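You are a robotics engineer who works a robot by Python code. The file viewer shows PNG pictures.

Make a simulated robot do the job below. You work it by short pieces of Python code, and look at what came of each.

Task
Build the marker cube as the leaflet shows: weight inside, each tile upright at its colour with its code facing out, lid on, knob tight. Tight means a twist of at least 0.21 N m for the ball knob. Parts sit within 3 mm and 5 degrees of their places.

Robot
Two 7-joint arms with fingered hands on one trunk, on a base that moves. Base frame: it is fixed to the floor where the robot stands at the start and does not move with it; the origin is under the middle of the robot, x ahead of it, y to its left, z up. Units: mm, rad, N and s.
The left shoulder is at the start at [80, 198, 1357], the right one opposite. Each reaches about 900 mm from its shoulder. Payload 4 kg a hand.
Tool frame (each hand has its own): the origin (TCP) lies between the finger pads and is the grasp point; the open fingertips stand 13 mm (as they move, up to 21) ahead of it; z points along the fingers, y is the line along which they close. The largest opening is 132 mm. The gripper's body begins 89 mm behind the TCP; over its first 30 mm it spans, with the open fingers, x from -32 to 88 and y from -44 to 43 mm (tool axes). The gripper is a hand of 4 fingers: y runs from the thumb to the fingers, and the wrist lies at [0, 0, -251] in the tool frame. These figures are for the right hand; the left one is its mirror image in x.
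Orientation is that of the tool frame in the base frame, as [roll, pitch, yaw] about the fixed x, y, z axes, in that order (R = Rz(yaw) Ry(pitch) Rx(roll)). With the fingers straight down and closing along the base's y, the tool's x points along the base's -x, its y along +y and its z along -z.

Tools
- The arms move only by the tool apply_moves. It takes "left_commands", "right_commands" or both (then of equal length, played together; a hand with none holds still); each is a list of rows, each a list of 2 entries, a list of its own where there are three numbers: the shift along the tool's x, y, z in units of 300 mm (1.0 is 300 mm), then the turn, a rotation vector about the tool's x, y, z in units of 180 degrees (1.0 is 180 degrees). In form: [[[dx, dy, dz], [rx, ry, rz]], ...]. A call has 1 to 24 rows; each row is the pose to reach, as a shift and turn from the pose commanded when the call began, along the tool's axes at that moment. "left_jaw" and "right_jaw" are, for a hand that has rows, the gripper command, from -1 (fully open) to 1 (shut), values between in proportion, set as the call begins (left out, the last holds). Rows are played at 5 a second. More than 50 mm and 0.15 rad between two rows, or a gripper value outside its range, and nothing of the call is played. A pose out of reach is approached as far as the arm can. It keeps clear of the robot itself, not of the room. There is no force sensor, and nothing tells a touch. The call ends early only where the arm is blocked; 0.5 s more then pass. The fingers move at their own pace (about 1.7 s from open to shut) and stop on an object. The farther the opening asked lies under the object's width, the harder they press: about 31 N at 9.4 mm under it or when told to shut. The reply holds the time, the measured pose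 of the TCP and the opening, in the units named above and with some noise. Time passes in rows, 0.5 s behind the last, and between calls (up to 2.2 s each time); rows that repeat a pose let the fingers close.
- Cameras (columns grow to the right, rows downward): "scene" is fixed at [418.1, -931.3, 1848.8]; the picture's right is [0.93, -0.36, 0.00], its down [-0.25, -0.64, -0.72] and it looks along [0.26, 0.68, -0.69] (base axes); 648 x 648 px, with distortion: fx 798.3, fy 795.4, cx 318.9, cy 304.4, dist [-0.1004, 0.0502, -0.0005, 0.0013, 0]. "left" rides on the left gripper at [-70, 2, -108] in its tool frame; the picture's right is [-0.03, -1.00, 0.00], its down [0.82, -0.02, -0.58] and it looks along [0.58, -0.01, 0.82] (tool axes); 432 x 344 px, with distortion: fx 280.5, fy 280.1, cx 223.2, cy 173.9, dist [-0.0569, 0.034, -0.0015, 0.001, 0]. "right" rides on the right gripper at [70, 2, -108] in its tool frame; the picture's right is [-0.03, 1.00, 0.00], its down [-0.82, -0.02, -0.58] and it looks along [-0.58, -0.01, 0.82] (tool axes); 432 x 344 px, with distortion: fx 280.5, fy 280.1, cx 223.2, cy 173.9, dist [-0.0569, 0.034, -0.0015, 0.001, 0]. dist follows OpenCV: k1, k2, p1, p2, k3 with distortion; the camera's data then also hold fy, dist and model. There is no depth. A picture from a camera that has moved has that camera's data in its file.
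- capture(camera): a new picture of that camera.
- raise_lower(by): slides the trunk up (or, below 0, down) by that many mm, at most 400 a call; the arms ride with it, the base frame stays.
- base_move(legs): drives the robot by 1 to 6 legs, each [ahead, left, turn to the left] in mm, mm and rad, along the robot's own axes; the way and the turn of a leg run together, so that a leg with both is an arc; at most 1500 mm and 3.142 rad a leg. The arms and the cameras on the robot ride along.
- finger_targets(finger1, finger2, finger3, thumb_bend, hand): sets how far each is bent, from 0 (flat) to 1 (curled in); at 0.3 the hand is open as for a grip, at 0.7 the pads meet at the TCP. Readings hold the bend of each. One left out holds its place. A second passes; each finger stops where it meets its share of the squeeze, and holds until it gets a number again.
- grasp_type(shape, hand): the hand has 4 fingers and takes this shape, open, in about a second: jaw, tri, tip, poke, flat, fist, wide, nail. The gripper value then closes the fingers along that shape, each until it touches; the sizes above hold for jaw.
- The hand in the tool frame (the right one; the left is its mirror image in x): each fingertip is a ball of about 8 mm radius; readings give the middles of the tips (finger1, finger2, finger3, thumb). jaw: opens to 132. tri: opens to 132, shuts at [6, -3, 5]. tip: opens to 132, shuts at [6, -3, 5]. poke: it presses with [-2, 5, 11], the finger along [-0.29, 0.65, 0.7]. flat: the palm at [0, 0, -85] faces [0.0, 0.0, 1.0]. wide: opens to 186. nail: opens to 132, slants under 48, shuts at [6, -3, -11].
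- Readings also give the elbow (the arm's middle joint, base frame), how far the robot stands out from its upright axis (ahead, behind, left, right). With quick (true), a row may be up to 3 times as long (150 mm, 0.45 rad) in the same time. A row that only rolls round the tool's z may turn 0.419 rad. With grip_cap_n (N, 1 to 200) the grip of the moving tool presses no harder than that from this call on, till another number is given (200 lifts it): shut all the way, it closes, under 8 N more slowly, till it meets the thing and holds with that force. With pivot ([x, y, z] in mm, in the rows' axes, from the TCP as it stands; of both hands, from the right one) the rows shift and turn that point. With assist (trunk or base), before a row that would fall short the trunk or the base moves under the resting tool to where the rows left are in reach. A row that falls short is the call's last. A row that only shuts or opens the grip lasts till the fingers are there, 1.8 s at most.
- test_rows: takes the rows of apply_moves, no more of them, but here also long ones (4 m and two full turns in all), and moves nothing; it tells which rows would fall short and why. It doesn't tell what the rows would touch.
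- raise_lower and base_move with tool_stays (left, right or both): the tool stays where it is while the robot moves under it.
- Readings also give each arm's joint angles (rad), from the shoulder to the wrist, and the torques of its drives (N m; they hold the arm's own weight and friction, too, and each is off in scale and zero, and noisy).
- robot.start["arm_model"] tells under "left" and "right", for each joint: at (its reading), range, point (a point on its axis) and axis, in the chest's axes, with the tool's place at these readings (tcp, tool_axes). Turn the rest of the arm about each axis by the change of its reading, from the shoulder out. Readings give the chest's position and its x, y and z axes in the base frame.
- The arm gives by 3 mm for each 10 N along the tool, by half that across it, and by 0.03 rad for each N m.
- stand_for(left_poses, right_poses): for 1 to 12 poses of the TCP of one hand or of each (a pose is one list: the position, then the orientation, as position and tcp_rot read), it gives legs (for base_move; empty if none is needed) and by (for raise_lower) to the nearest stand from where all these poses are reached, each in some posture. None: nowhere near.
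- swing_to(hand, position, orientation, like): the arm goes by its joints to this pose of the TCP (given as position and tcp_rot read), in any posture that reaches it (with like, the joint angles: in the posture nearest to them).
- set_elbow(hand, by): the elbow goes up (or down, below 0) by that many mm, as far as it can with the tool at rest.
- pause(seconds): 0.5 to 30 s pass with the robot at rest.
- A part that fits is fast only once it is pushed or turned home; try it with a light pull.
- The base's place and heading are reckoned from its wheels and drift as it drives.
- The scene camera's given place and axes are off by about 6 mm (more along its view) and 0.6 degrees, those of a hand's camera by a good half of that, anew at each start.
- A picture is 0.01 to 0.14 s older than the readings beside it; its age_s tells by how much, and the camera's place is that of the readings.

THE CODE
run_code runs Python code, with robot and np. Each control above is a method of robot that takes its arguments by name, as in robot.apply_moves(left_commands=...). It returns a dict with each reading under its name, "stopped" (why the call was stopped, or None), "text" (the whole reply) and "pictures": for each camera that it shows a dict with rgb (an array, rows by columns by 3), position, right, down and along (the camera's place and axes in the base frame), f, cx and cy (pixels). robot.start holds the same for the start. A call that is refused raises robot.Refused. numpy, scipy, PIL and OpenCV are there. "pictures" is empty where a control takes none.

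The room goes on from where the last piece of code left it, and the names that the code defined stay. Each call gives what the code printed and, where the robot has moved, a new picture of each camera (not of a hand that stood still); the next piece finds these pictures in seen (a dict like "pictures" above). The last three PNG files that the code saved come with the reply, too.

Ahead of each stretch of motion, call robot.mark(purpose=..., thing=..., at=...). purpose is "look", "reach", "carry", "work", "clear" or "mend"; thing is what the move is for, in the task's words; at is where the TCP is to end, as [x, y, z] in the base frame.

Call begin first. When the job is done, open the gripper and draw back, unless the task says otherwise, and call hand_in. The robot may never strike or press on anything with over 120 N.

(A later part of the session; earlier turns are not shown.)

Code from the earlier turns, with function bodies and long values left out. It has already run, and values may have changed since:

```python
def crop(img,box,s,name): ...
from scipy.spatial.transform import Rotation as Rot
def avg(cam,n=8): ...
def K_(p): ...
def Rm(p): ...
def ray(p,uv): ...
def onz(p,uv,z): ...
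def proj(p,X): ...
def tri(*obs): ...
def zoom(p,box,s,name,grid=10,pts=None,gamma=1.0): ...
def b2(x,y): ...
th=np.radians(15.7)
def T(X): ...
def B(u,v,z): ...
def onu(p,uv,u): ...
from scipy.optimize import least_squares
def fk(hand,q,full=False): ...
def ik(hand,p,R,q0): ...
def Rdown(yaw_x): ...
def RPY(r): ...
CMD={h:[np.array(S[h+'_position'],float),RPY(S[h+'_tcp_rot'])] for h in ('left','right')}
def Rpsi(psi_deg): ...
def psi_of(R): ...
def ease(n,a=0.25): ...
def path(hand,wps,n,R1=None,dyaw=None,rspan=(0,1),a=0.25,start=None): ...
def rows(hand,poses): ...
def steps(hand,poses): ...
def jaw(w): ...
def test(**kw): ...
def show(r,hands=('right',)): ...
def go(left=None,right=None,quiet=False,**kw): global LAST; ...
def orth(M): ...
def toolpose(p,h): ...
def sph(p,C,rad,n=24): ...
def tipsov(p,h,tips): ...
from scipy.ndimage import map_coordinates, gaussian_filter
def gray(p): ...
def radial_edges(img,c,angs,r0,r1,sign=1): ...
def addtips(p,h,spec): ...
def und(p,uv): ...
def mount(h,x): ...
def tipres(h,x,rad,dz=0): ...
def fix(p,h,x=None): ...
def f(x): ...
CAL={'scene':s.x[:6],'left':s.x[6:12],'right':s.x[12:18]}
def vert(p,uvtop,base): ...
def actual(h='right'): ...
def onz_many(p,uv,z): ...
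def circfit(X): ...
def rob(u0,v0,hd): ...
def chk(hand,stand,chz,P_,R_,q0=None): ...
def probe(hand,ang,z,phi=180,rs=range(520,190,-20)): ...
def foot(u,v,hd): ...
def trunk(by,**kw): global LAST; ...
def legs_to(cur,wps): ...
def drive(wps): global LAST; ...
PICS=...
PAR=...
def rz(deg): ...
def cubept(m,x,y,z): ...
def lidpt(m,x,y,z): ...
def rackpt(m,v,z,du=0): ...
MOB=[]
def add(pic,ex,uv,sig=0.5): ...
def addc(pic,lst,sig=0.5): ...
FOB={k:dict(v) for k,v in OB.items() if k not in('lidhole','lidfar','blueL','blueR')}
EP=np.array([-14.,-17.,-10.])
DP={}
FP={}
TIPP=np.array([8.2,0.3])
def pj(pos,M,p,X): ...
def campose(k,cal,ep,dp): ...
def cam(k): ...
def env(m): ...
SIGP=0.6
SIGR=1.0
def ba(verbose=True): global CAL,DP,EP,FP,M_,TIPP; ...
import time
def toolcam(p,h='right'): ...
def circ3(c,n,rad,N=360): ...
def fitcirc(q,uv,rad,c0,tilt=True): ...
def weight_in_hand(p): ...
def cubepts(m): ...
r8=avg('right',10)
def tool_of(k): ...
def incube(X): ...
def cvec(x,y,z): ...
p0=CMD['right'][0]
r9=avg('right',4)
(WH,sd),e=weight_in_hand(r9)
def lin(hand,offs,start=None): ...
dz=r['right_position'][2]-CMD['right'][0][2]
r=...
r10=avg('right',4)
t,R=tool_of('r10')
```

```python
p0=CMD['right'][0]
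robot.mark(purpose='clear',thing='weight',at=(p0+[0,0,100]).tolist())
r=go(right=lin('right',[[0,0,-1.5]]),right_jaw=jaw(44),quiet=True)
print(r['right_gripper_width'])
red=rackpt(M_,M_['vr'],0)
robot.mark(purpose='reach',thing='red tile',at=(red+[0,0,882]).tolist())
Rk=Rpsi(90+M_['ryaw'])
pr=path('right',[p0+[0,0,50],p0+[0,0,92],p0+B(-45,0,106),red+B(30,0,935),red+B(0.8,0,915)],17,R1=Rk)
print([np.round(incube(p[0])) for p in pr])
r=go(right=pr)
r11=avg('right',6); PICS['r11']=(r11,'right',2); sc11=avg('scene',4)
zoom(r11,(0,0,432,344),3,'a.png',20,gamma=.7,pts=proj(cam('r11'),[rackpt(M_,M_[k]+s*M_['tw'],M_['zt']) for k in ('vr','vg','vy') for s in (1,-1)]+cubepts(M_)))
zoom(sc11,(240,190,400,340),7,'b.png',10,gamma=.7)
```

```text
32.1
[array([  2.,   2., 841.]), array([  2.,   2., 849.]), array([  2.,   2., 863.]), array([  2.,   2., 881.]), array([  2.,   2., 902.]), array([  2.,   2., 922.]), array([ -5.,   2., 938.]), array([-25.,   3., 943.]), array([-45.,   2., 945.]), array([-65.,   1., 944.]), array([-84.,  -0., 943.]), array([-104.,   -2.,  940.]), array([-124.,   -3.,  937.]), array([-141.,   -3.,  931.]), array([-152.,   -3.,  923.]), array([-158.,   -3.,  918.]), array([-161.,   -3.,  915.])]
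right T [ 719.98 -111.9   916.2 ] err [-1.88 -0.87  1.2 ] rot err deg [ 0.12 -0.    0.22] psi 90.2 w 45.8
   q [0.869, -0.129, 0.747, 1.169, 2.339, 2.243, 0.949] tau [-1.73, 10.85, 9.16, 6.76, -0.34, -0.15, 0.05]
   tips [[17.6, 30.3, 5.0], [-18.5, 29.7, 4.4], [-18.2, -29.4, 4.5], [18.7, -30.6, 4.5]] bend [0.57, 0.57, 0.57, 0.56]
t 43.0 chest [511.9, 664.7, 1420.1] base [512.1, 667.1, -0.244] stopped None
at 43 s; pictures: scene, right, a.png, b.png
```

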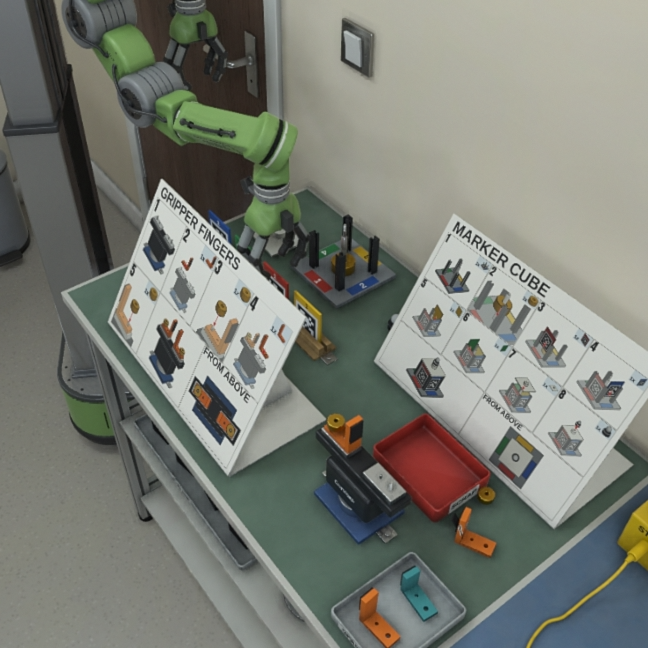

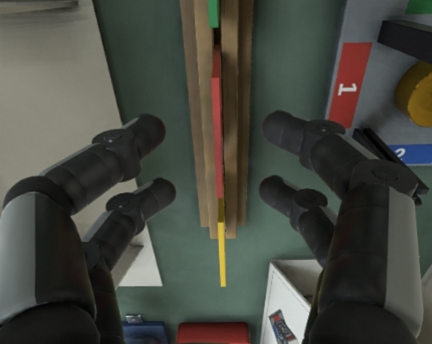

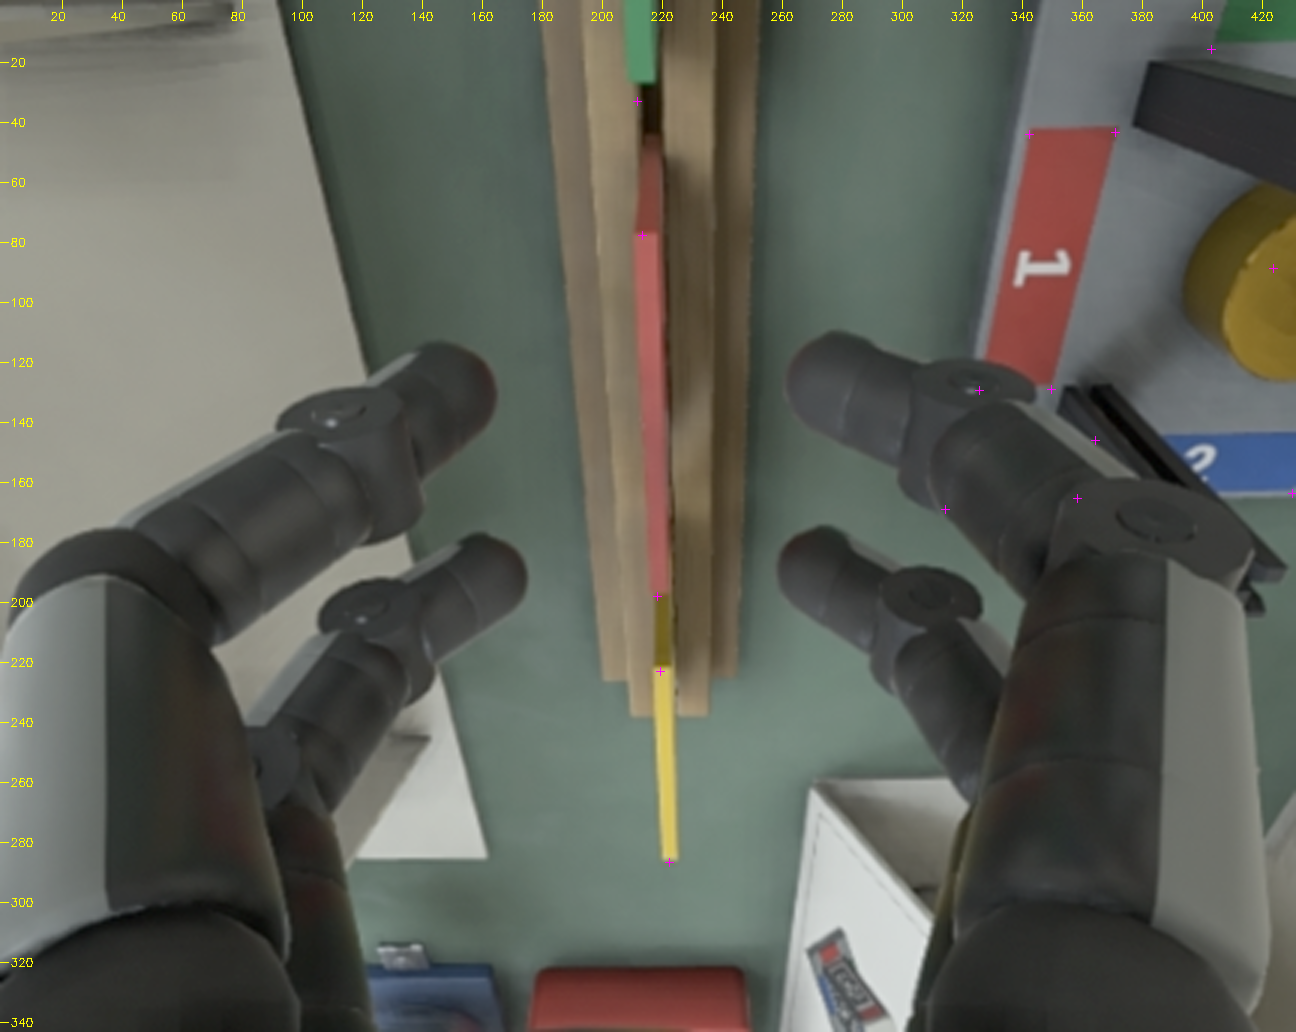

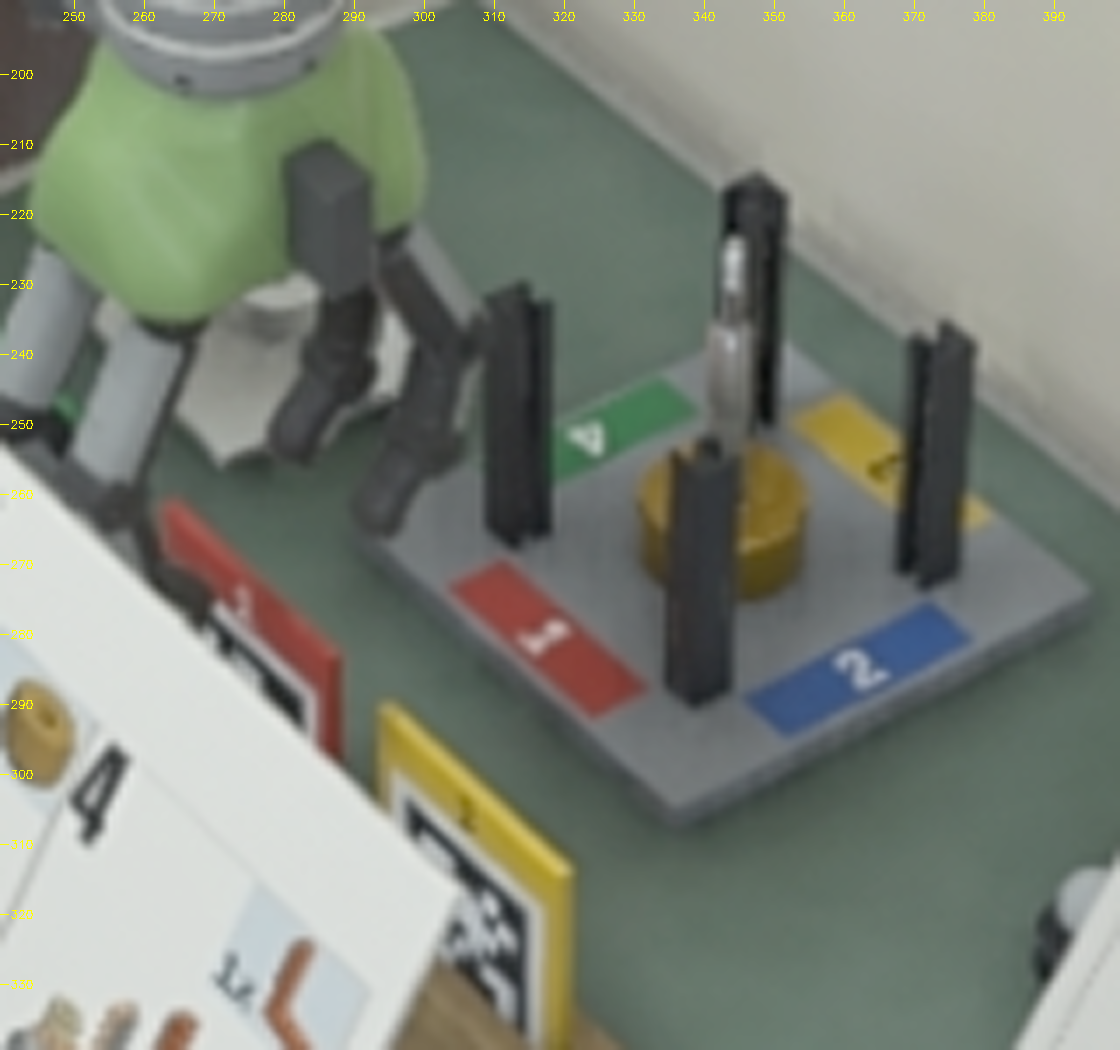

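```python
zoom(r11,(190,15,250,105),11,'a.png',5,gamma=.8)
zoom(r11,(190,185,250,295),10,'b.png',5,gamma=.8)
zoom(r10,(0,40,160,210),7,'c.png',10,gamma=.5)
```

```text
at 43 s; pictures: a.png, b.png, c.png
```

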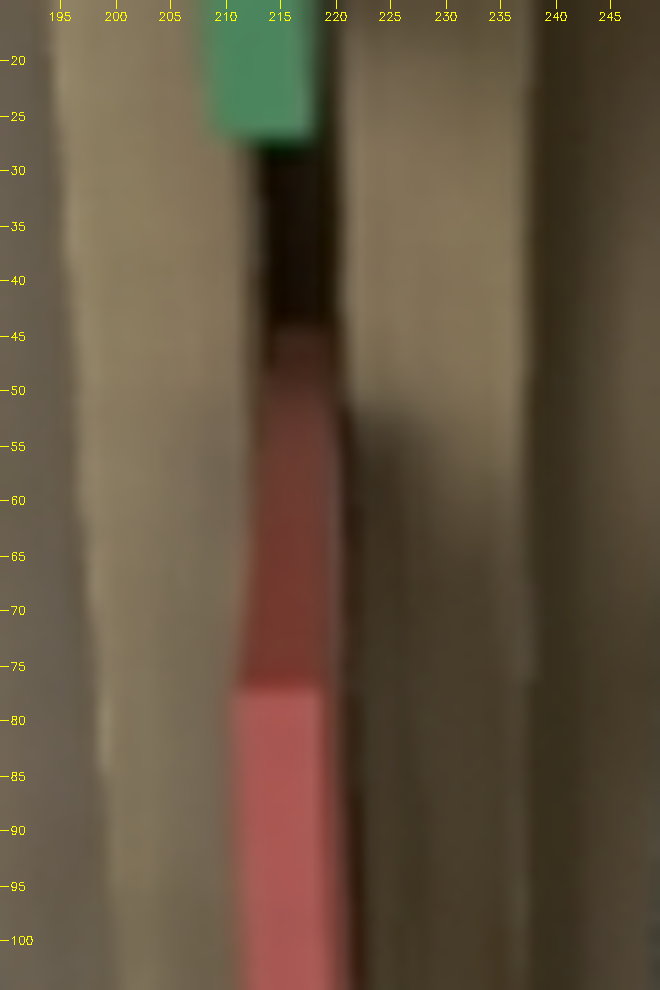

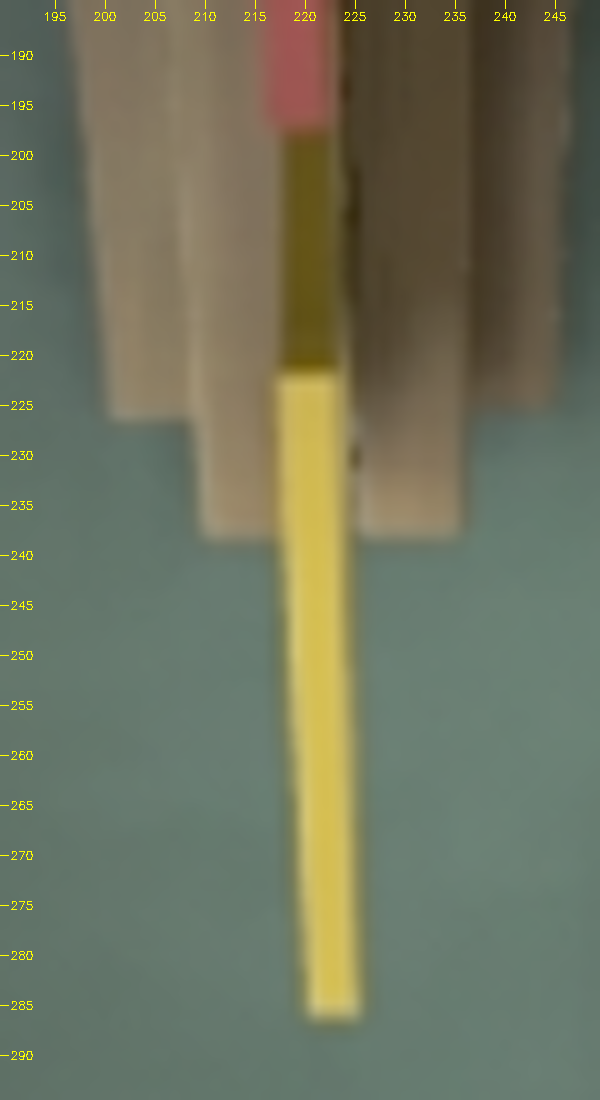

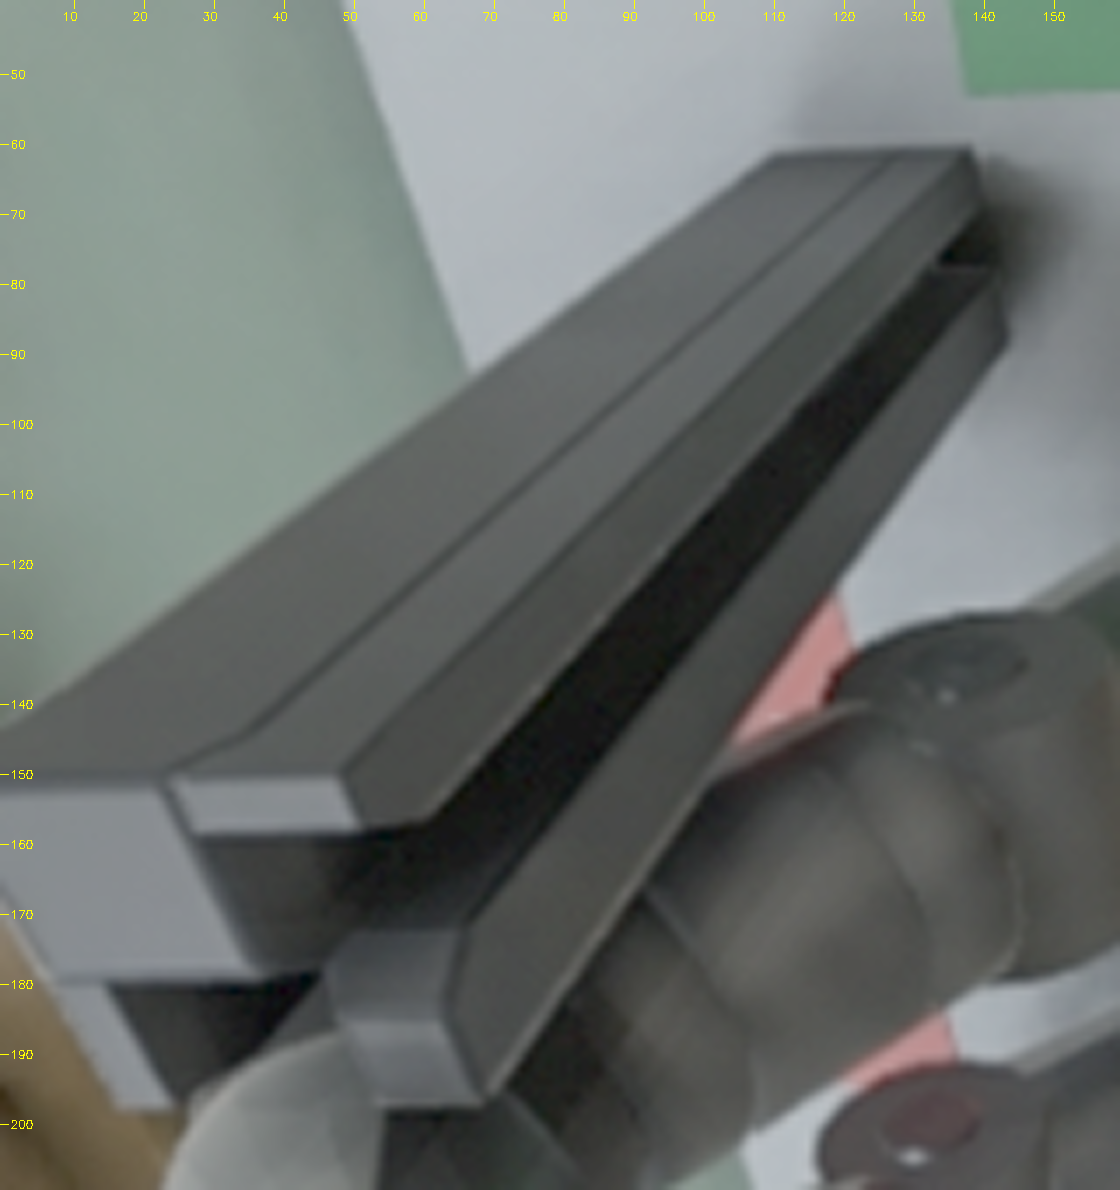

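```python
def rot4(x,y,k):
    for _ in range(k): x,y=('-('+y+')',x)
    return x,y
SEG=[]
for k in range(4):
    for a_,b_,kind in [(('p0','-pl','zp'),('p0','pl','zp'),'patch'),(('p1','-pl','zp'),('p1','pl','zp'),'patchout'),(('p0','pl','zp'),('p1','pl','zp'),'patch'),(('p0','-pl','zp'),('p1','-pl','zp'),'patch')]:
        A=rot4(a_[0],a_[1],k)+(a_[2],); Bq=rot4(b_[0],b_[1],k)+(b_[2],); SEG.append(('C(%s,%s,%s)'%A,'C(%s,%s,%s)'%Bq,kind))
PLACED=[]
def hidden(o,X,m):
    Rc=rz(np.degrees(th)+m['cyaw']); c0=cubept(m,0,0,0); oc=Rc.T@(o-c0); Xc=(X-c0)@Rc
    boxes=[((sx*41-9,sy*41-9,m['zp']),(sx*41+9,sy*41+9,m['zq']+2)) for sx in (1,-1) for sy in (1,-1)]+[((-26,-26,m['zp']),(26,26,m['zp']+24)),((-8,-8,m['zp']),(8,8,m['zrod']+2))]
    for k in PLACED:
        c=rz(90*k)@[41.7,0,0]; e=np.abs(rz(90*k)@[4,40,0]); boxes.append(((c[0]-e[0],c[1]-e[1],m['zp']),(c[0]+e[0],c[1]+e[1],m['zq']+2)))
    h=np.zeros(len(X),bool); d=Xc-oc
    for lo,hi in boxes:
        t1=(np.array(lo)-oc)/d; t2=(np.array(hi)-oc)/d; a=np.minimum(t1,t2).max(1); b=np.maximum(t1,t2).min(1); h|=(a<b)&(a<0.999)&(b>0)
    return h
def profile(img,uv,n,rng,step=0.25):
    s=np.arange(-rng,rng+1e-6,step); tg=np.array([-n[1],n[0]]); out=np.zeros((len(s),3))
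    for w in (-1.5,-0.5,0.5,1.5):
        pts=uv+s[:,None]*n+w*tg
        for c in range(3): out[:,c]+=map_coordinates(img[c],[pts[:,1],pts[:,0]],order=3,prefilter=False,mode='nearest')/4
    return s,out
from scipy.ndimage import spline_filter, gaussian_filter1d
def prep(p): return [spline_filter(p['rgb'][...,c].astype(float),3) for c in range(3)]
def edge_at(img,uv,n,rng,test=None):
    s,pr_=profile(img,uv,n,rng+2.5); g=np.linalg.norm(np.gradient(gaussian_filter1d(pr_,1.5,axis=0),s,axis=0),axis=1); g2=g.copy(); g2[np.abs(s)>rng]=0; i=np.argmax(g2)
    if i<=10 or i>=len(s)-11 or g[i]<5: return None
    if test is not None and not test(pr_[i-9],pr_[i+9]): return None
    dl=0.5*(g[i-1]-g[i+1])/(g[i-1]-2*g[i]+g[i+1]); return uv+(s[i]+dl*0.25)*n
def sat(c): return (c.max()-c.min())/max(c.max(),1)
def patchtest(a,b):
    if sat(a)<sat(b): a,b=b,a
    return sat(a)>0.38 and sat(b)<0.25 and b.mean()>55 and a.max()>50 and b[2]>=b[1]-4
EOB={}
def autoedges(k,rng=4,segs=None):
    q=cam(k); E=env(M_); img=prep(q); H_,W_=q['rgb'].shape[:2]; out=[]
    for ea,eb,kind in (segs or SEG):
        A=eval(ea,E);Bq=eval(eb,E); pos,M=np.array(q['position']),Rm(q)
        if min(((A-pos)@M[2]),((Bq-pos)@M[2]))<30: continue
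        L=np.linalg.norm(np.diff(pj(pos,M,q,np.array([A,Bq])),axis=0)); n=int(min(L/7,10))
        if n<1 or L>500: continue
        ts=(np.arange(n)+0.5)/n*0.8+0.1; X=A+ts[:,None]*(Bq-A); uv=pj(pos,M,q,X); tg=pj(pos,M,q,X+(Bq-A)*0.01)-uv; hid=hidden(pos,X,M_) if kind.startswith('patch') else np.zeros(n,bool); good=[]
        for t_,x,g,h in zip(ts,uv,tg,hid):
            if h or not(7<x[0]<W_-8 and 7<x[1]<H_-8): continue
            nn=np.array([-g[1],g[0]])/np.linalg.norm(g); e=edge_at(img,x,nn,rng,patchtest if kind.startswith('patch') else None)
            if e is not None: good.append((t_,e,nn))
        if good: out.append((compile(ea,'e','eval'),compile(eb,'e','eval'),np.array([g[0] for g in good]),np.array([g[1] for g in good]),np.array([g[2] for g in good])))
    EOB[k]=out; return np.vstack([o[3] for o in out]) if out else np.zeros((0,2))
def ba(verbose=True,only=None):
    global CAL,EP,DP,FP,TIPP,M_
    pn=list(PAR); hk=[k for k in PICS if PICS[k][1]!='scene']; fn=list(FOB)
    for n in fn:
        if n not in FP: FP[n]=tri(*[(cam(k),uv) for k,uv in FOB[n].items()])[0]
    x0=np.r_[CAL['scene'],CAL['left'],CAL['right'],EP,TIPP,[PAR[n][0] for n in pn],np.concatenate([DP.get(k,np.zeros(6)) for k in hk]),np.concatenate([FP[n] for n in fn])]
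    i1=23+len(pn); i2=i1+6*len(hk); TP={k:(toolpose(*PICS[k][:2]) if k in hk else None) for k in PICS}; MB={k:[o for o in MOB if o[0]==k] for k in PICS}; cache={}
    def un(x): return {'scene':x[:6],'left':x[6:12],'right':x[12:18]},x[18:21],x[21:23],dict(zip(pn,x[23:i1])),dict(zip(hk,x[i1:i2].reshape(-1,6))),dict(zip(fn,x[i2:].reshape(-1,3)))
    def obs(x):
        cal,ep,tp,m,dp,fp=un(x); key=x[23:i1].tobytes(); out={}
        if key not in cache:
            if len(cache)>3: [cache.pop(c) for c in list(cache)[1:]]
            E=env(m); Rc=rz(np.degrees(th)+m['cyaw']); c0=B(m['cu'],m['cv'],0); E['C']=lambda x,y,z:c0+Rc@np.array([x,y,z]); d={}
            for k in PICS:
                P1=[eval(o[1],E) for o in MB[k]]; P2=[]
                for ca,cb,ts,uv,nn in EOB.get(k,[]): A=eval(ca,E); P2.append(A+ts[:,None]*(eval(cb,E)-A))
                d[k]=(P1,np.vstack(P2) if P2 else None)
            cache[key]=d
        for k in PICS:
            P1,P2=cache[key][k]; fk_=[n for n in fn if k in FOB[n]]; X=P1+[fp[n] for n in fk_]; pos,M=campose(k,cal,ep,dp.get(k))
            d=pj(pos,M,PICS[k][0],np.array(X))-np.array([o[2] for o in MB[k]]+[FOB[n][k] for n in fk_]) if X else np.zeros((0,2))
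            e=((pj(pos,M,PICS[k][0],P2)-np.vstack([o[3] for o in EOB[k]]))*np.vstack([o[4] for o in EOB[k]])).sum(1) if P2 is not None else np.zeros(0)
            out[k]=(d,np.array([o[3] for o in MB[k]]+[0.6]*len(fk_)),[o[4] for o in MB[k]]+fk_,e)
        return out
    def f(x):
        cal,ep,tp,m,dp,fp=un(x); o=obs(x)
        return np.r_[np.concatenate([np.r_[(d/sg[:,None]).ravel(),e/0.45] for d,sg,_,e in o.values()]),x[:3]/6,x[3:6]/8,x[6:9]/3,x[9:12]/5,x[12:15]/3,x[15:18]/5,
          tipres('right',cal['right'],*tp)/1.2,tipres('left',cal['left'],*tp)/1.2,tp[1],(x[i1:i2].reshape(-1,6)/([SIGP]*3+[SIGR]*3)).ravel(),
          [(m[n]-PAR[n][2])/PAR[n][1] for n in pn if PAR[n][1]],(fp['tabFL'][2]-fp['tabNL'][2])/.3,(fp['foot'][2]-2-fp['tabNL'][2])/1]
    s=least_squares(f,x0,loss='soft_l1',f_scale=1.5,max_nfev=10,xtol=1e-6,ftol=1e-5)
    CAL,EP,TIPP,M_,DP,FP=un(s.x); sd=np.sqrt(np.diag(np.linalg.pinv(s.jac.T@s.jac)))
    for n in pn: PAR[n][0]=M_[n]
    if verbose:
        print('cal',CAL,'sd right',sd[12:18],'ep',EP,'tip',TIPP)
        print({n:(round(float(M_[n]),2),round(float(sd[23+i]),2)) for i,n in enumerate(pn)})
        for k,(d,sg,nm,e) in obs(s.x).items():
            if only is None or k in only: print(k,'rms',np.sqrt((d**2).mean()).round(2) if len(d) else '-','edges',len(e),np.sqrt((e**2).mean()).round(2) if len(e) else '-','dp',DP.get(k),[(n,np.round(x,1).tolist()) for n,x in zip(nm,d) if np.abs(x).max()>1.2])
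# tiles may lean in the rack: own offsets
PAR.update(dub=[0,1.0,0],dug=[0,1.0,0],dur=[0,1.0,0],duy=[0,1.0,0])
MOB=[(p,compile(ex.replace(',zt)',',zt,du%s)'%ex[3]),'e','eval'),uv,sg,ex) if ex.startswith('K(') else (p,c,uv,sg,ex) for p,c,uv,sg,ex in MOB]
for ex,uv in [('vg-tw,zt,dug',(213.4,27.4)),('vr+tw,zt,dur',(214.6,77)),('vr-tw,zt,dur',(219.2,197.4)),('vy+tw,zt,duy',(220,221.6)),('vy-tw,zt,duy',(222.9,286.4))]: add('r11','K('+ex+')',uv,0.5)
FOB['Mbl']['r11']=(269.2,261.3)
addc('r10',[('-so,so,zp',(109.5,61.3)),('-se,so,zp',(138.3,60.4)),('-se,se,zp',(143.4,88)),('-se,si0,zp',(141.3,77.4)),('-se,sl0,zp',(139.7,68.6)),('-se,so,zq',(48,150)),('-se,sl,zq',(51.3,158)),('-se,se,zq',(69,197.7)),('-si,se,zq',(53.5,197.8)),('-se,si,zq',(63.6,185)),('-so,se,zq',(16,197.8)),('-sl,se,zq',(24.7,197.7)),('-sb,sb,zq',(36.5,179))],0.7)
addc('r10',[('so,so,zq',(409,141.5)),('se,so,zq',(349,143.5)),('se,se,zq',(334.5,191.5)),('so,so,zp',(311.5,55.5)),('se,so,zp',(282.5,56.5))],1.0)
addc('r9',[('0,0,zrod',(216.4,175.6))])
for k in ('r7','r8','r9','r10','r11','l7'): print(k,len(autoedges(k)))
t0=time.time(); ba(); print(time.time()-t0)
t,R=tool_of('r11'); print('red top centre in tool',R.T@(rackpt(M_,M_['vr'],M_['zt'],M_['dur'])-t),'psi',psi_of(R))
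```

```text
r7 2
r8 24
r9 23
r10 32
r11 19
l7 9
cal {'scene': array([ 1.  , -1.62,  3.19, -6.05, -8.41,  5.94]), 'left': array([ 0.13, -2.02, -0.8 ,  4.44, -3.12, -0.02]), 'right': array([ 5.97,  3.84, -2.46, -3.44, -3.02, -0.15])} sd right [0.36 0.27 1.16 0.92 1.19 1.42] ep [-18.56 -18.41 -12.86] tip [8.29 0.43]
{'cu': (883.38, 0.39), 'cv': (-107.53, 0.51), 'cyaw': (0.1, 0.1), 'zp': (810.29, 1.28), 'a': (74.62, 0.32), 'p0': (50.89, 0.13), 'p1': (71.49, 0.25), 'pl': (33.98, 0.09), 'zrod': (920.43, 1.27), 'zsh': (892.79, 1.37), 'lu': (844.73, 0.46), 'lv': (55.88, 0.6), 'lyaw': (-3.25, 0.26), 'la': (48.19, 0.24), 'zl': (809.54, 1.38), 'zlh': (823.33, 1.46), 'ru': (721.58, 0.7), 'ryaw': (-0.04, 0.19), 'zt': (888.88, 1.26), 'tw': (37.91, 0.21), 'vb': (83.98, 0.68), 'vg': (-14.17, 0.59), 'vr': (-111.59, 0.64), 'vy': (-209.15, 0.92), 'so': (47.88, 0.13), 'se': (33.94, 0.1), 'si': (37.98, 0.15), 'sl': (45.66, 0.16), 'sb': (39.9, 0.14), 'zq': (894.49, 1.23), 'si0': (39.62, 0.28), 'sl0': (43.94, 0.27), 'dub': (0.07, 0.73), 'dug': (0.22, 0.56), 'dur': (-0.1, 0.55), 'duy': (-0.18, 0.66)}
sc rms 0.31 edges 0 - dp None []
l0 rms 0.2 edges 0 - dp [-0.16 -0.11  0.03 -0.1   0.29 -0.03] []
l1 rms 0.18 edges 0 - dp [ 0.19 -0.07  0.32 -0.07 -0.27 -0.04] []
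r0 rms 0.21 edges 0 - dp [ 0.05  0.55  0.21  0.26 -0.09  0.42] []
r1 rms 0.17 edges 0 - dp [ 0.14 -0.63 -0.31 -0.31 -0.17 -0.38] []
r3 rms 0.23 edges 0 - dp [-0.25  0.26  0.04  0.04  0.02  0.16] []
r7 rms 0.31 edges 2 0.03 dp [-0.15 -0.35  0.01  0.03  0.19  0.06] []
l7 rms 0.25 edges 9 0.67 dp [ 0.3   0.13 -0.41  0.68 -0.16 -0.06] []
r8 rms 0.32 edges 24 0.95 dp [ 0.61  0.25  0.21  0.39 -0.04 -0.54] []
r9 rms 0.17 edges 23 0.12 dp [-1.02  0.26  0.18 -0.08  0.32  0.09] []
r10 rms 0.48 edges 32 0.17 dp [-0.26  0.45 -0.59 -0.39 -0.47  0.28] []
r11 rms 0.38 edges 19 0.95 dp [ 0.3  -1.07  0.18 -0.23 -0.15  0.07] []
5.979942083358765
red top centre in tool [-1.67  0.77 25.88] psi 90.08738490618472
at 43 s; pictures: none, as the robot has not moved
```

```python
def tvec(x,y,z,h='right'): return CMD[h][1]@np.array([x,y,z],float)
def hold(n=1,h='right'): return [tuple(CMD[h])]*n
r=go(right=path('right',[CMD['right'][0]+tvec(-1.5,0.6,8),CMD['right'][0]+tvec(-1.5,0.6,33)],5),right_jaw=jaw(24),quiet=True)
p=robot.capture(camera='right')['pictures']['right']; print(r['right_position'][2]-CMD['right'][0][2],r['right_gripper_width'])
zoom(p,(110,0,330,300),3,'b.png',10,gamma=.8)
if abs(r['right_position'][2]-CMD['right'][0][2])<2.5:
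    r=go(right=hold(),right_jaw=1.0,grip_cap_n=20)
r12=avg('right',4)
zoom(r12,(110,0,330,300),4,'a.png',10,gamma=.8)
```

```text
0.39999999999997726 23.7
right T [ 721.53 -111.92  882.2 ] err [-0.93  0.61  0.2 ] rot err deg [0.18 0.21 0.28] psi 90.2 w 0.1
   q [0.866, -0.087, 0.648, 1.147, 2.416, 2.115, 1.031] tau [-1.6, 11.34, 9.04, 6.46, -0.3, -0.08, 0.01]
   tips [[17.7, 7.9, 4.2], [-18.4, 7.1, 5.1], [-18.3, -6.9, 3.8], [19.2, -6.2, 5.3]] bend [0.7, 0.71, 0.71, 0.7]
t 46.0 chest [512.0, 664.6, 1420.1] base [512.1, 667.1, -0.244] stopped None
at 46 s; pictures: scene, right, b.png, a.png
```

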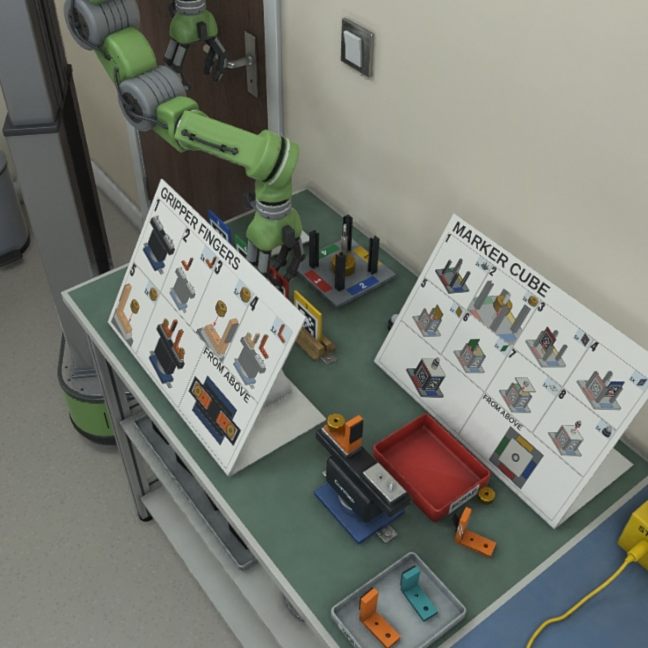

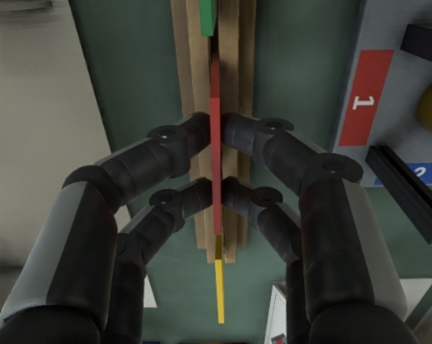

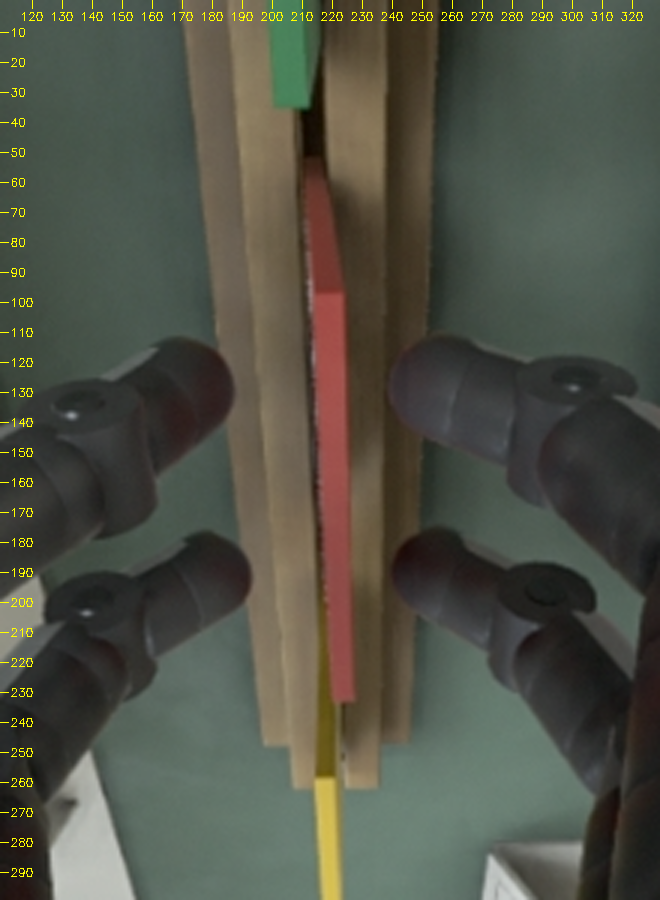

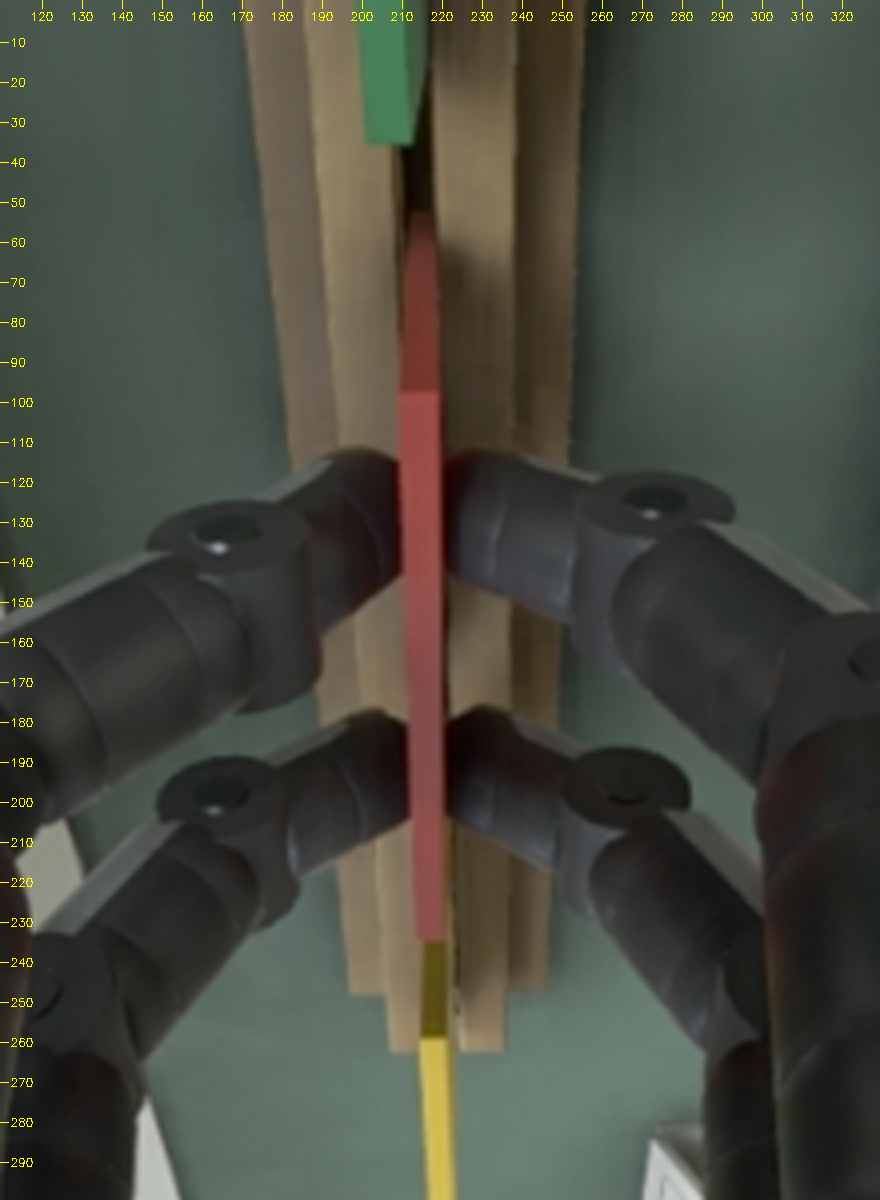

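```python
def pt_in_tool(p,uv,z):
    return onz(toolcam(p),uv,z)
q=toolcam(r12)
for z in (-8,-7,-6): a,b=onz(q,(214.3,97.3),z),onz(q,(217.2,234.5),z); print(z,a,b,np.linalg.norm(a-b))
for z in (70,77,84): print(z,onz(q,(215,52.3),z))
p0=CMD['right'][0]; Rc=Rpsi(90+M_['cyaw'])
slot=cubept(M_,-41.75,0,0)
robot.mark(purpose='carry',thing='red tile',at=(slot+[0,0,887]).tolist())
hov=slot+cvec(0.8,0,981)
pr=path('right',[p0+[0,0,20],p0+[0,0,42],p0+B(30,1,88),hov+cvec(-35,0,8),hov],16,R1=Rc,a=0.3)
print([np.round(incube(p[0])) for p in pr])
```

```text
-8 [38.46  1.66 -8.  ] [-36.76  -0.06  -8.  ] 75.23728112336192
-7 [38.1   1.62 -7.  ] [-37.85  -0.12  -7.  ] 75.97018578928183
-6 [37.73  1.58 -6.  ] [-38.95  -0.17  -6.  ] 76.70309045520175
70 [38.27  0.24 70.  ]
77 [36.81  0.03 77.  ]
84 [35.35 -0.17 84.  ]
[array([-161.,   -5.,  885.]), array([-161.,   -5.,  891.]), array([-161.,   -5.,  900.]), array([-161.,   -5.,  914.]), array([-160.,   -5.,  930.]), array([-154.,   -5.,  945.]), array([-144.,   -4.,  958.]), array([-132.,   -4.,  969.]), array([-118.,   -3.,  977.]), array([-103.,   -2.,  984.]), array([-88.,  -1., 988.]), array([-72.,   0., 989.]), array([-58.,   0., 987.]), array([-49.,   0., 984.]), array([-44.,   0., 982.]), array([-41.,  -0., 981.])]
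at 46 s; pictures: none, as the robot has not moved
```

```python
r=go(right=pr)
r13=avg('right',8); PICS['r13']=(r13,'right',2); sc13=avg('scene',4)
zoom(r13,(0,0,432,344),3,'a.png',20,gamma=.7,pts=proj(cam('r13'),cubepts(M_)))
zoom(r13,(180,20,260,130),10,'b.png',5,gamma=.55)
zoom(sc13,(270,170,400,320),7,'c.png',10,gamma=.7)
```

```text
right T [ 841.22 -108.9   981.9 ] err [-1.21 -1.3   0.9 ] rot err deg [-0.03 -0.1  -0.03] psi 90.1 w 0.1
   q [0.599, -0.005, 0.819, 1.11, 2.171, 2.484, 1.052] tau [-1.41, 12.3, 9.69, 6.85, -0.24, -0.15, 0.04]
   tips [[17.7, 7.9, 4.2], [-18.4, 7.1, 5.1], [-18.3, -6.9, 3.8], [19.2, -6.2, 5.3]] bend [0.7, 0.71, 0.71, 0.7]
t 49.5 chest [512.4, 666.1, 1420.5] base [512.1, 667.1, -0.244] stopped None
at 50 s; pictures: scene, right, a.png, b.png, c.png
```

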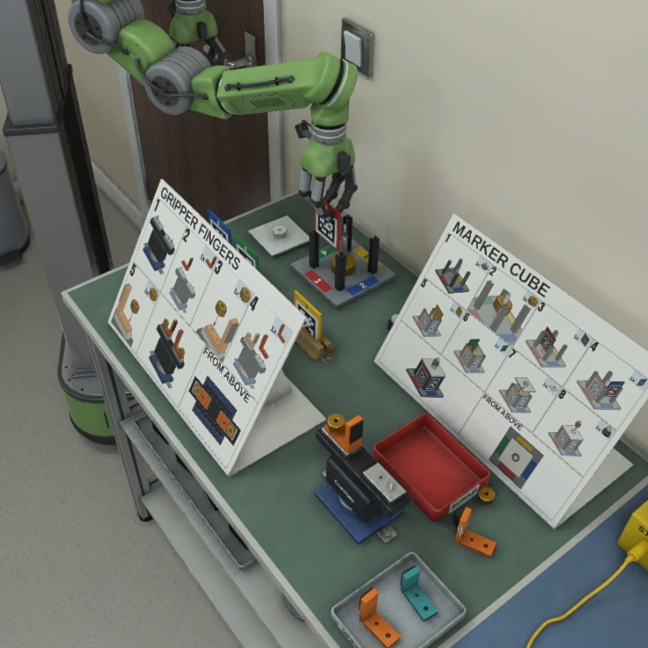

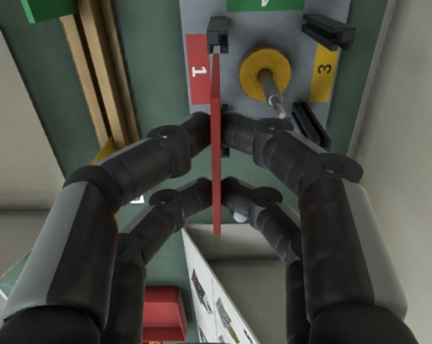

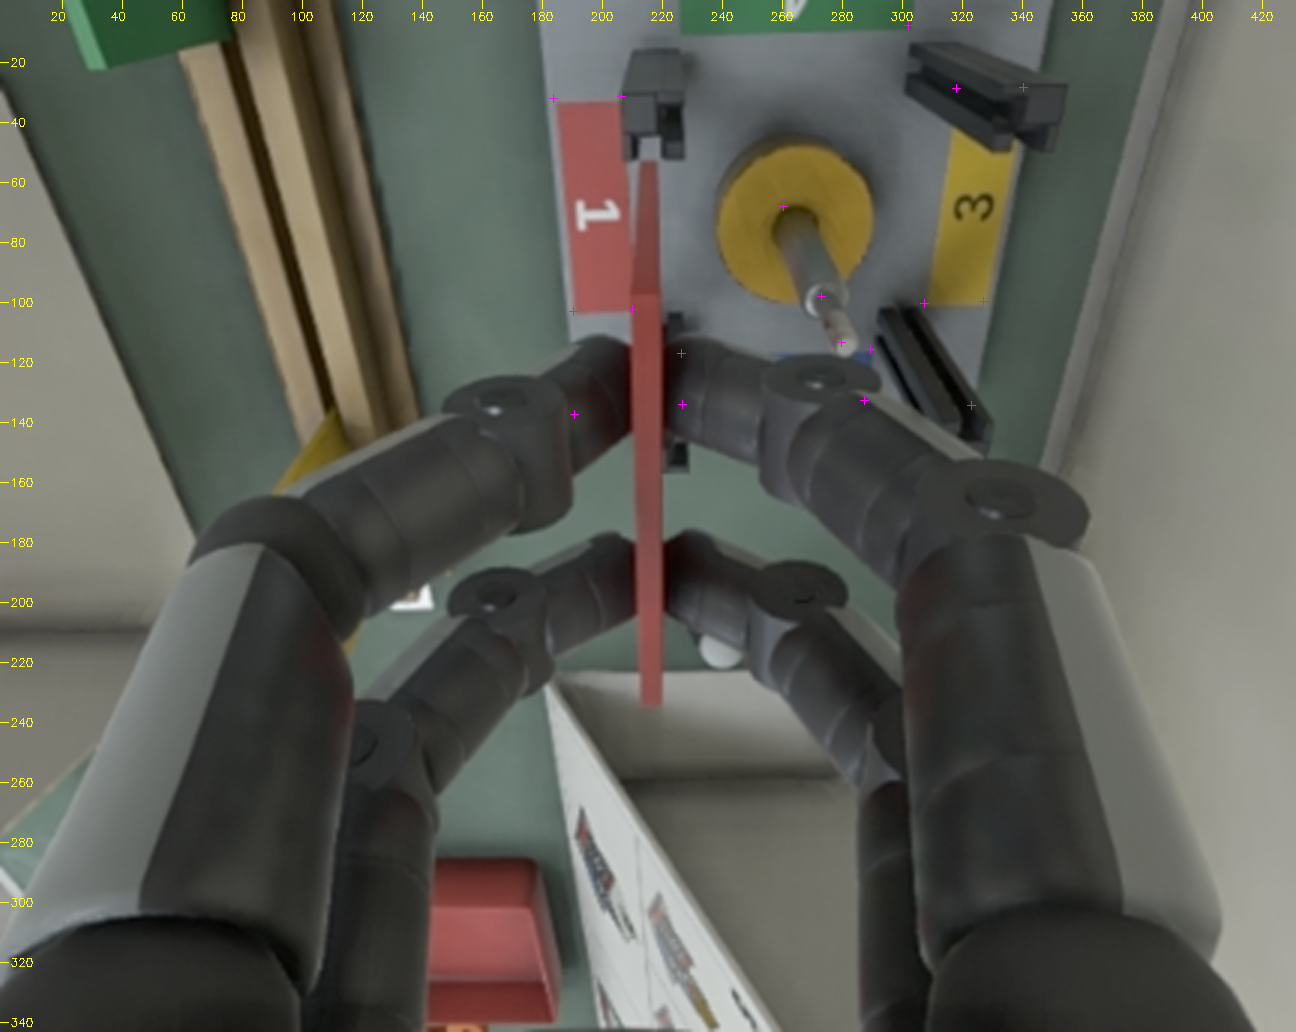

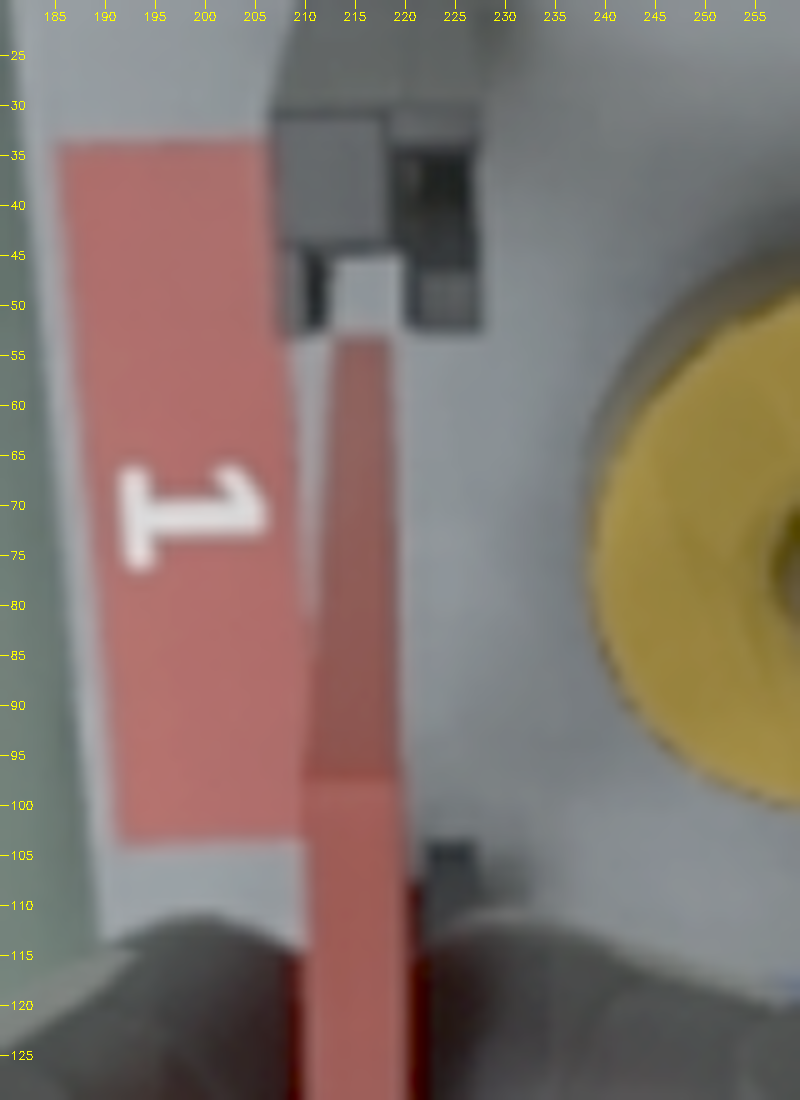

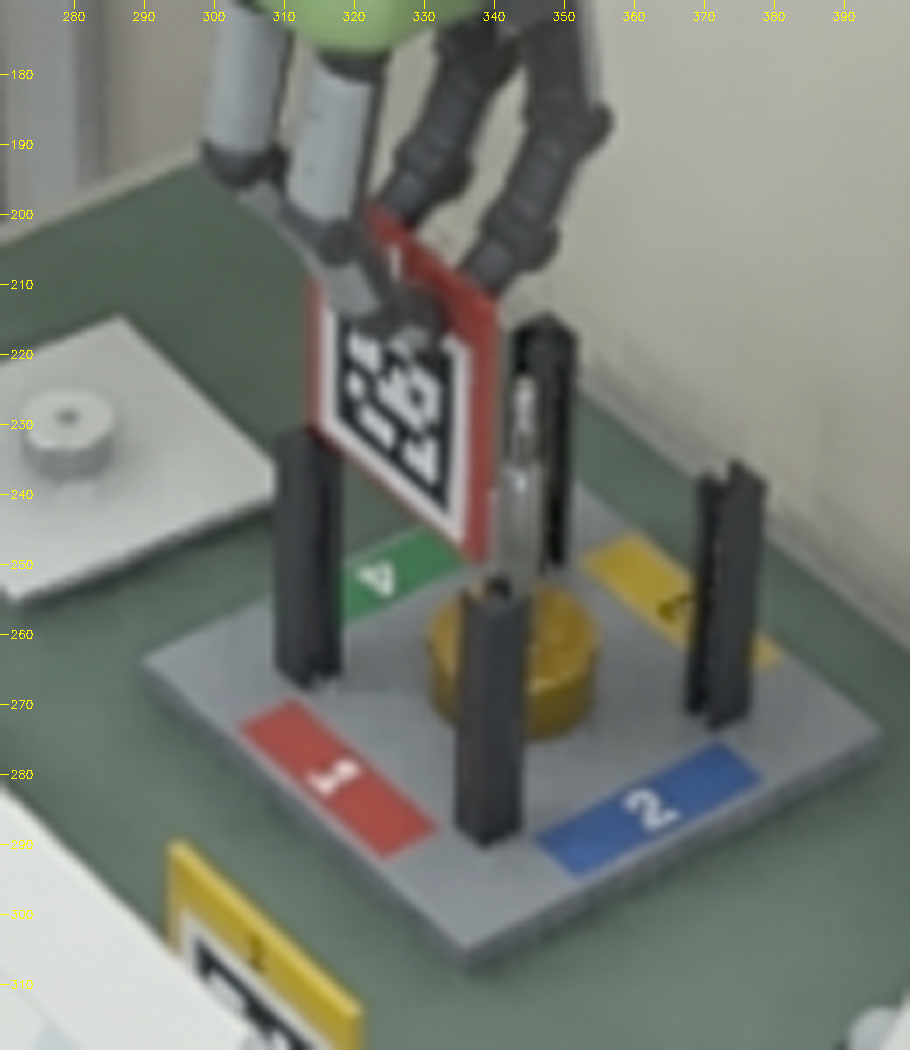

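```python
def localize(k,rng=4):
    for it in range(2):
        autoedges(k,rng if it==0 else 2.5); E=env(M_); q=PICS[k][0]
        P2=np.vstack([eval(a,E)+ts[:,None]*(eval(b,E)-eval(a,E)) for a,b,ts,uv,nn in EOB[k]]); uv=np.vstack([o[3] for o in EOB[k]]); nn=np.vstack([o[4] for o in EOB[k]])
        mb=[o for o in MOB if o[0]==k]; P1=np.array([eval(o[1],E) for o in mb]).reshape(-1,3); u1=np.array([o[2] for o in mb]).reshape(-1,2)
        def f(x):
            pos,M=campose(k,CAL,EP,x); return np.r_[((pj(pos,M,q,P2)-uv)*nn).sum(1)/0.35,(pj(pos,M,q,P1)-u1).ravel()/0.5,x[:3]/1.0,x[3:]/1.2]
        s=least_squares(f,DP.get(k,np.zeros(6)),loss='cauchy'); DP[k]=s.x
    print(k,'edges',len(P2),'median err px',np.median(np.abs(s.fun[:len(P2)]))*0.35,'dp',s.x)
addc('r13',[('-so,so,zq',(206.4,30.3)),('-se,so,zq',(227.6,29.6)),('-so,se,zq',(207.5,53.3)),('-se,se,zq',(228,52.7)),('-sb,sb,zq',(218.8,44.3))])
localize('r13')
scn=cam('sc')
top=onu(scn,(340,212.6),841.7);bot=onu(scn,(338.7,250.2),841.7); print('scene tile far corners',incube(top),incube(bot))
zoom(r13,(196,215,236,250),14,'a.png',5,gamma=.6)
def tilefit(p,bn,tn,tf,H=84.,W=37.9):
    q=toolcam(p)
    def pts(x):
        R=Rot.from_rotvec(np.radians(x[3:6])).as_matrix(); return np.array([[W,0,H],[W,0,0],[-W,0,0],[-W,0,H]])@R.T+x[:3]
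    f=lambda x: np.r_[(proj(q,pts(x)[:3])-np.array([bn,tn,tf])).ravel()/0.3,(x[2]+7)/3,x[4]/1.5]
    s=least_squares(f,[0,0,-7,0,0,0]); return s.x,pts(s.x)
for H in (80,82,84):
    x,pts=tilefit(r13,(215.6,53),(214.6,97.2),(216.5,234.5),H); t,R=tool_of('r13'); print(H,x,[incube(t+R@a) for a in pts])
```

```text
r13 edges 32 median err px 0.12857916446258089 dp [-1.21  0.69 -0.05  0.82 -0.57  0.26]
scene tile far corners [-41.74 -36.26 989.65] [-41.74 -36.34 902.4 ]
80 [-0.06  0.6  -6.53  0.87 -0.56  1.67] [array([-41.73,  36.72, 907.15]), array([-40.67,  37.46, 987.14]), array([-42.82, -38.3 , 987.86]), array([-43.88, -39.04, 907.87])]
82 [-0.22  0.59 -6.24  0.88 -0.79  1.67] [array([-41.79,  36.21, 904.7 ]), array([-40.68,  37.3 , 986.69]), array([-42.83, -38.47, 987.72]), array([-43.93, -39.55, 905.73])]
84 [-0.38  0.58 -5.95  0.89 -1.01  1.66] [array([-41.85,  35.7 , 902.27]), array([-40.7 ,  37.14, 986.25]), array([-42.83, -38.62, 987.58]), array([-43.99, -40.05, 903.6 ])]
at 50 s; pictures: a.png
```

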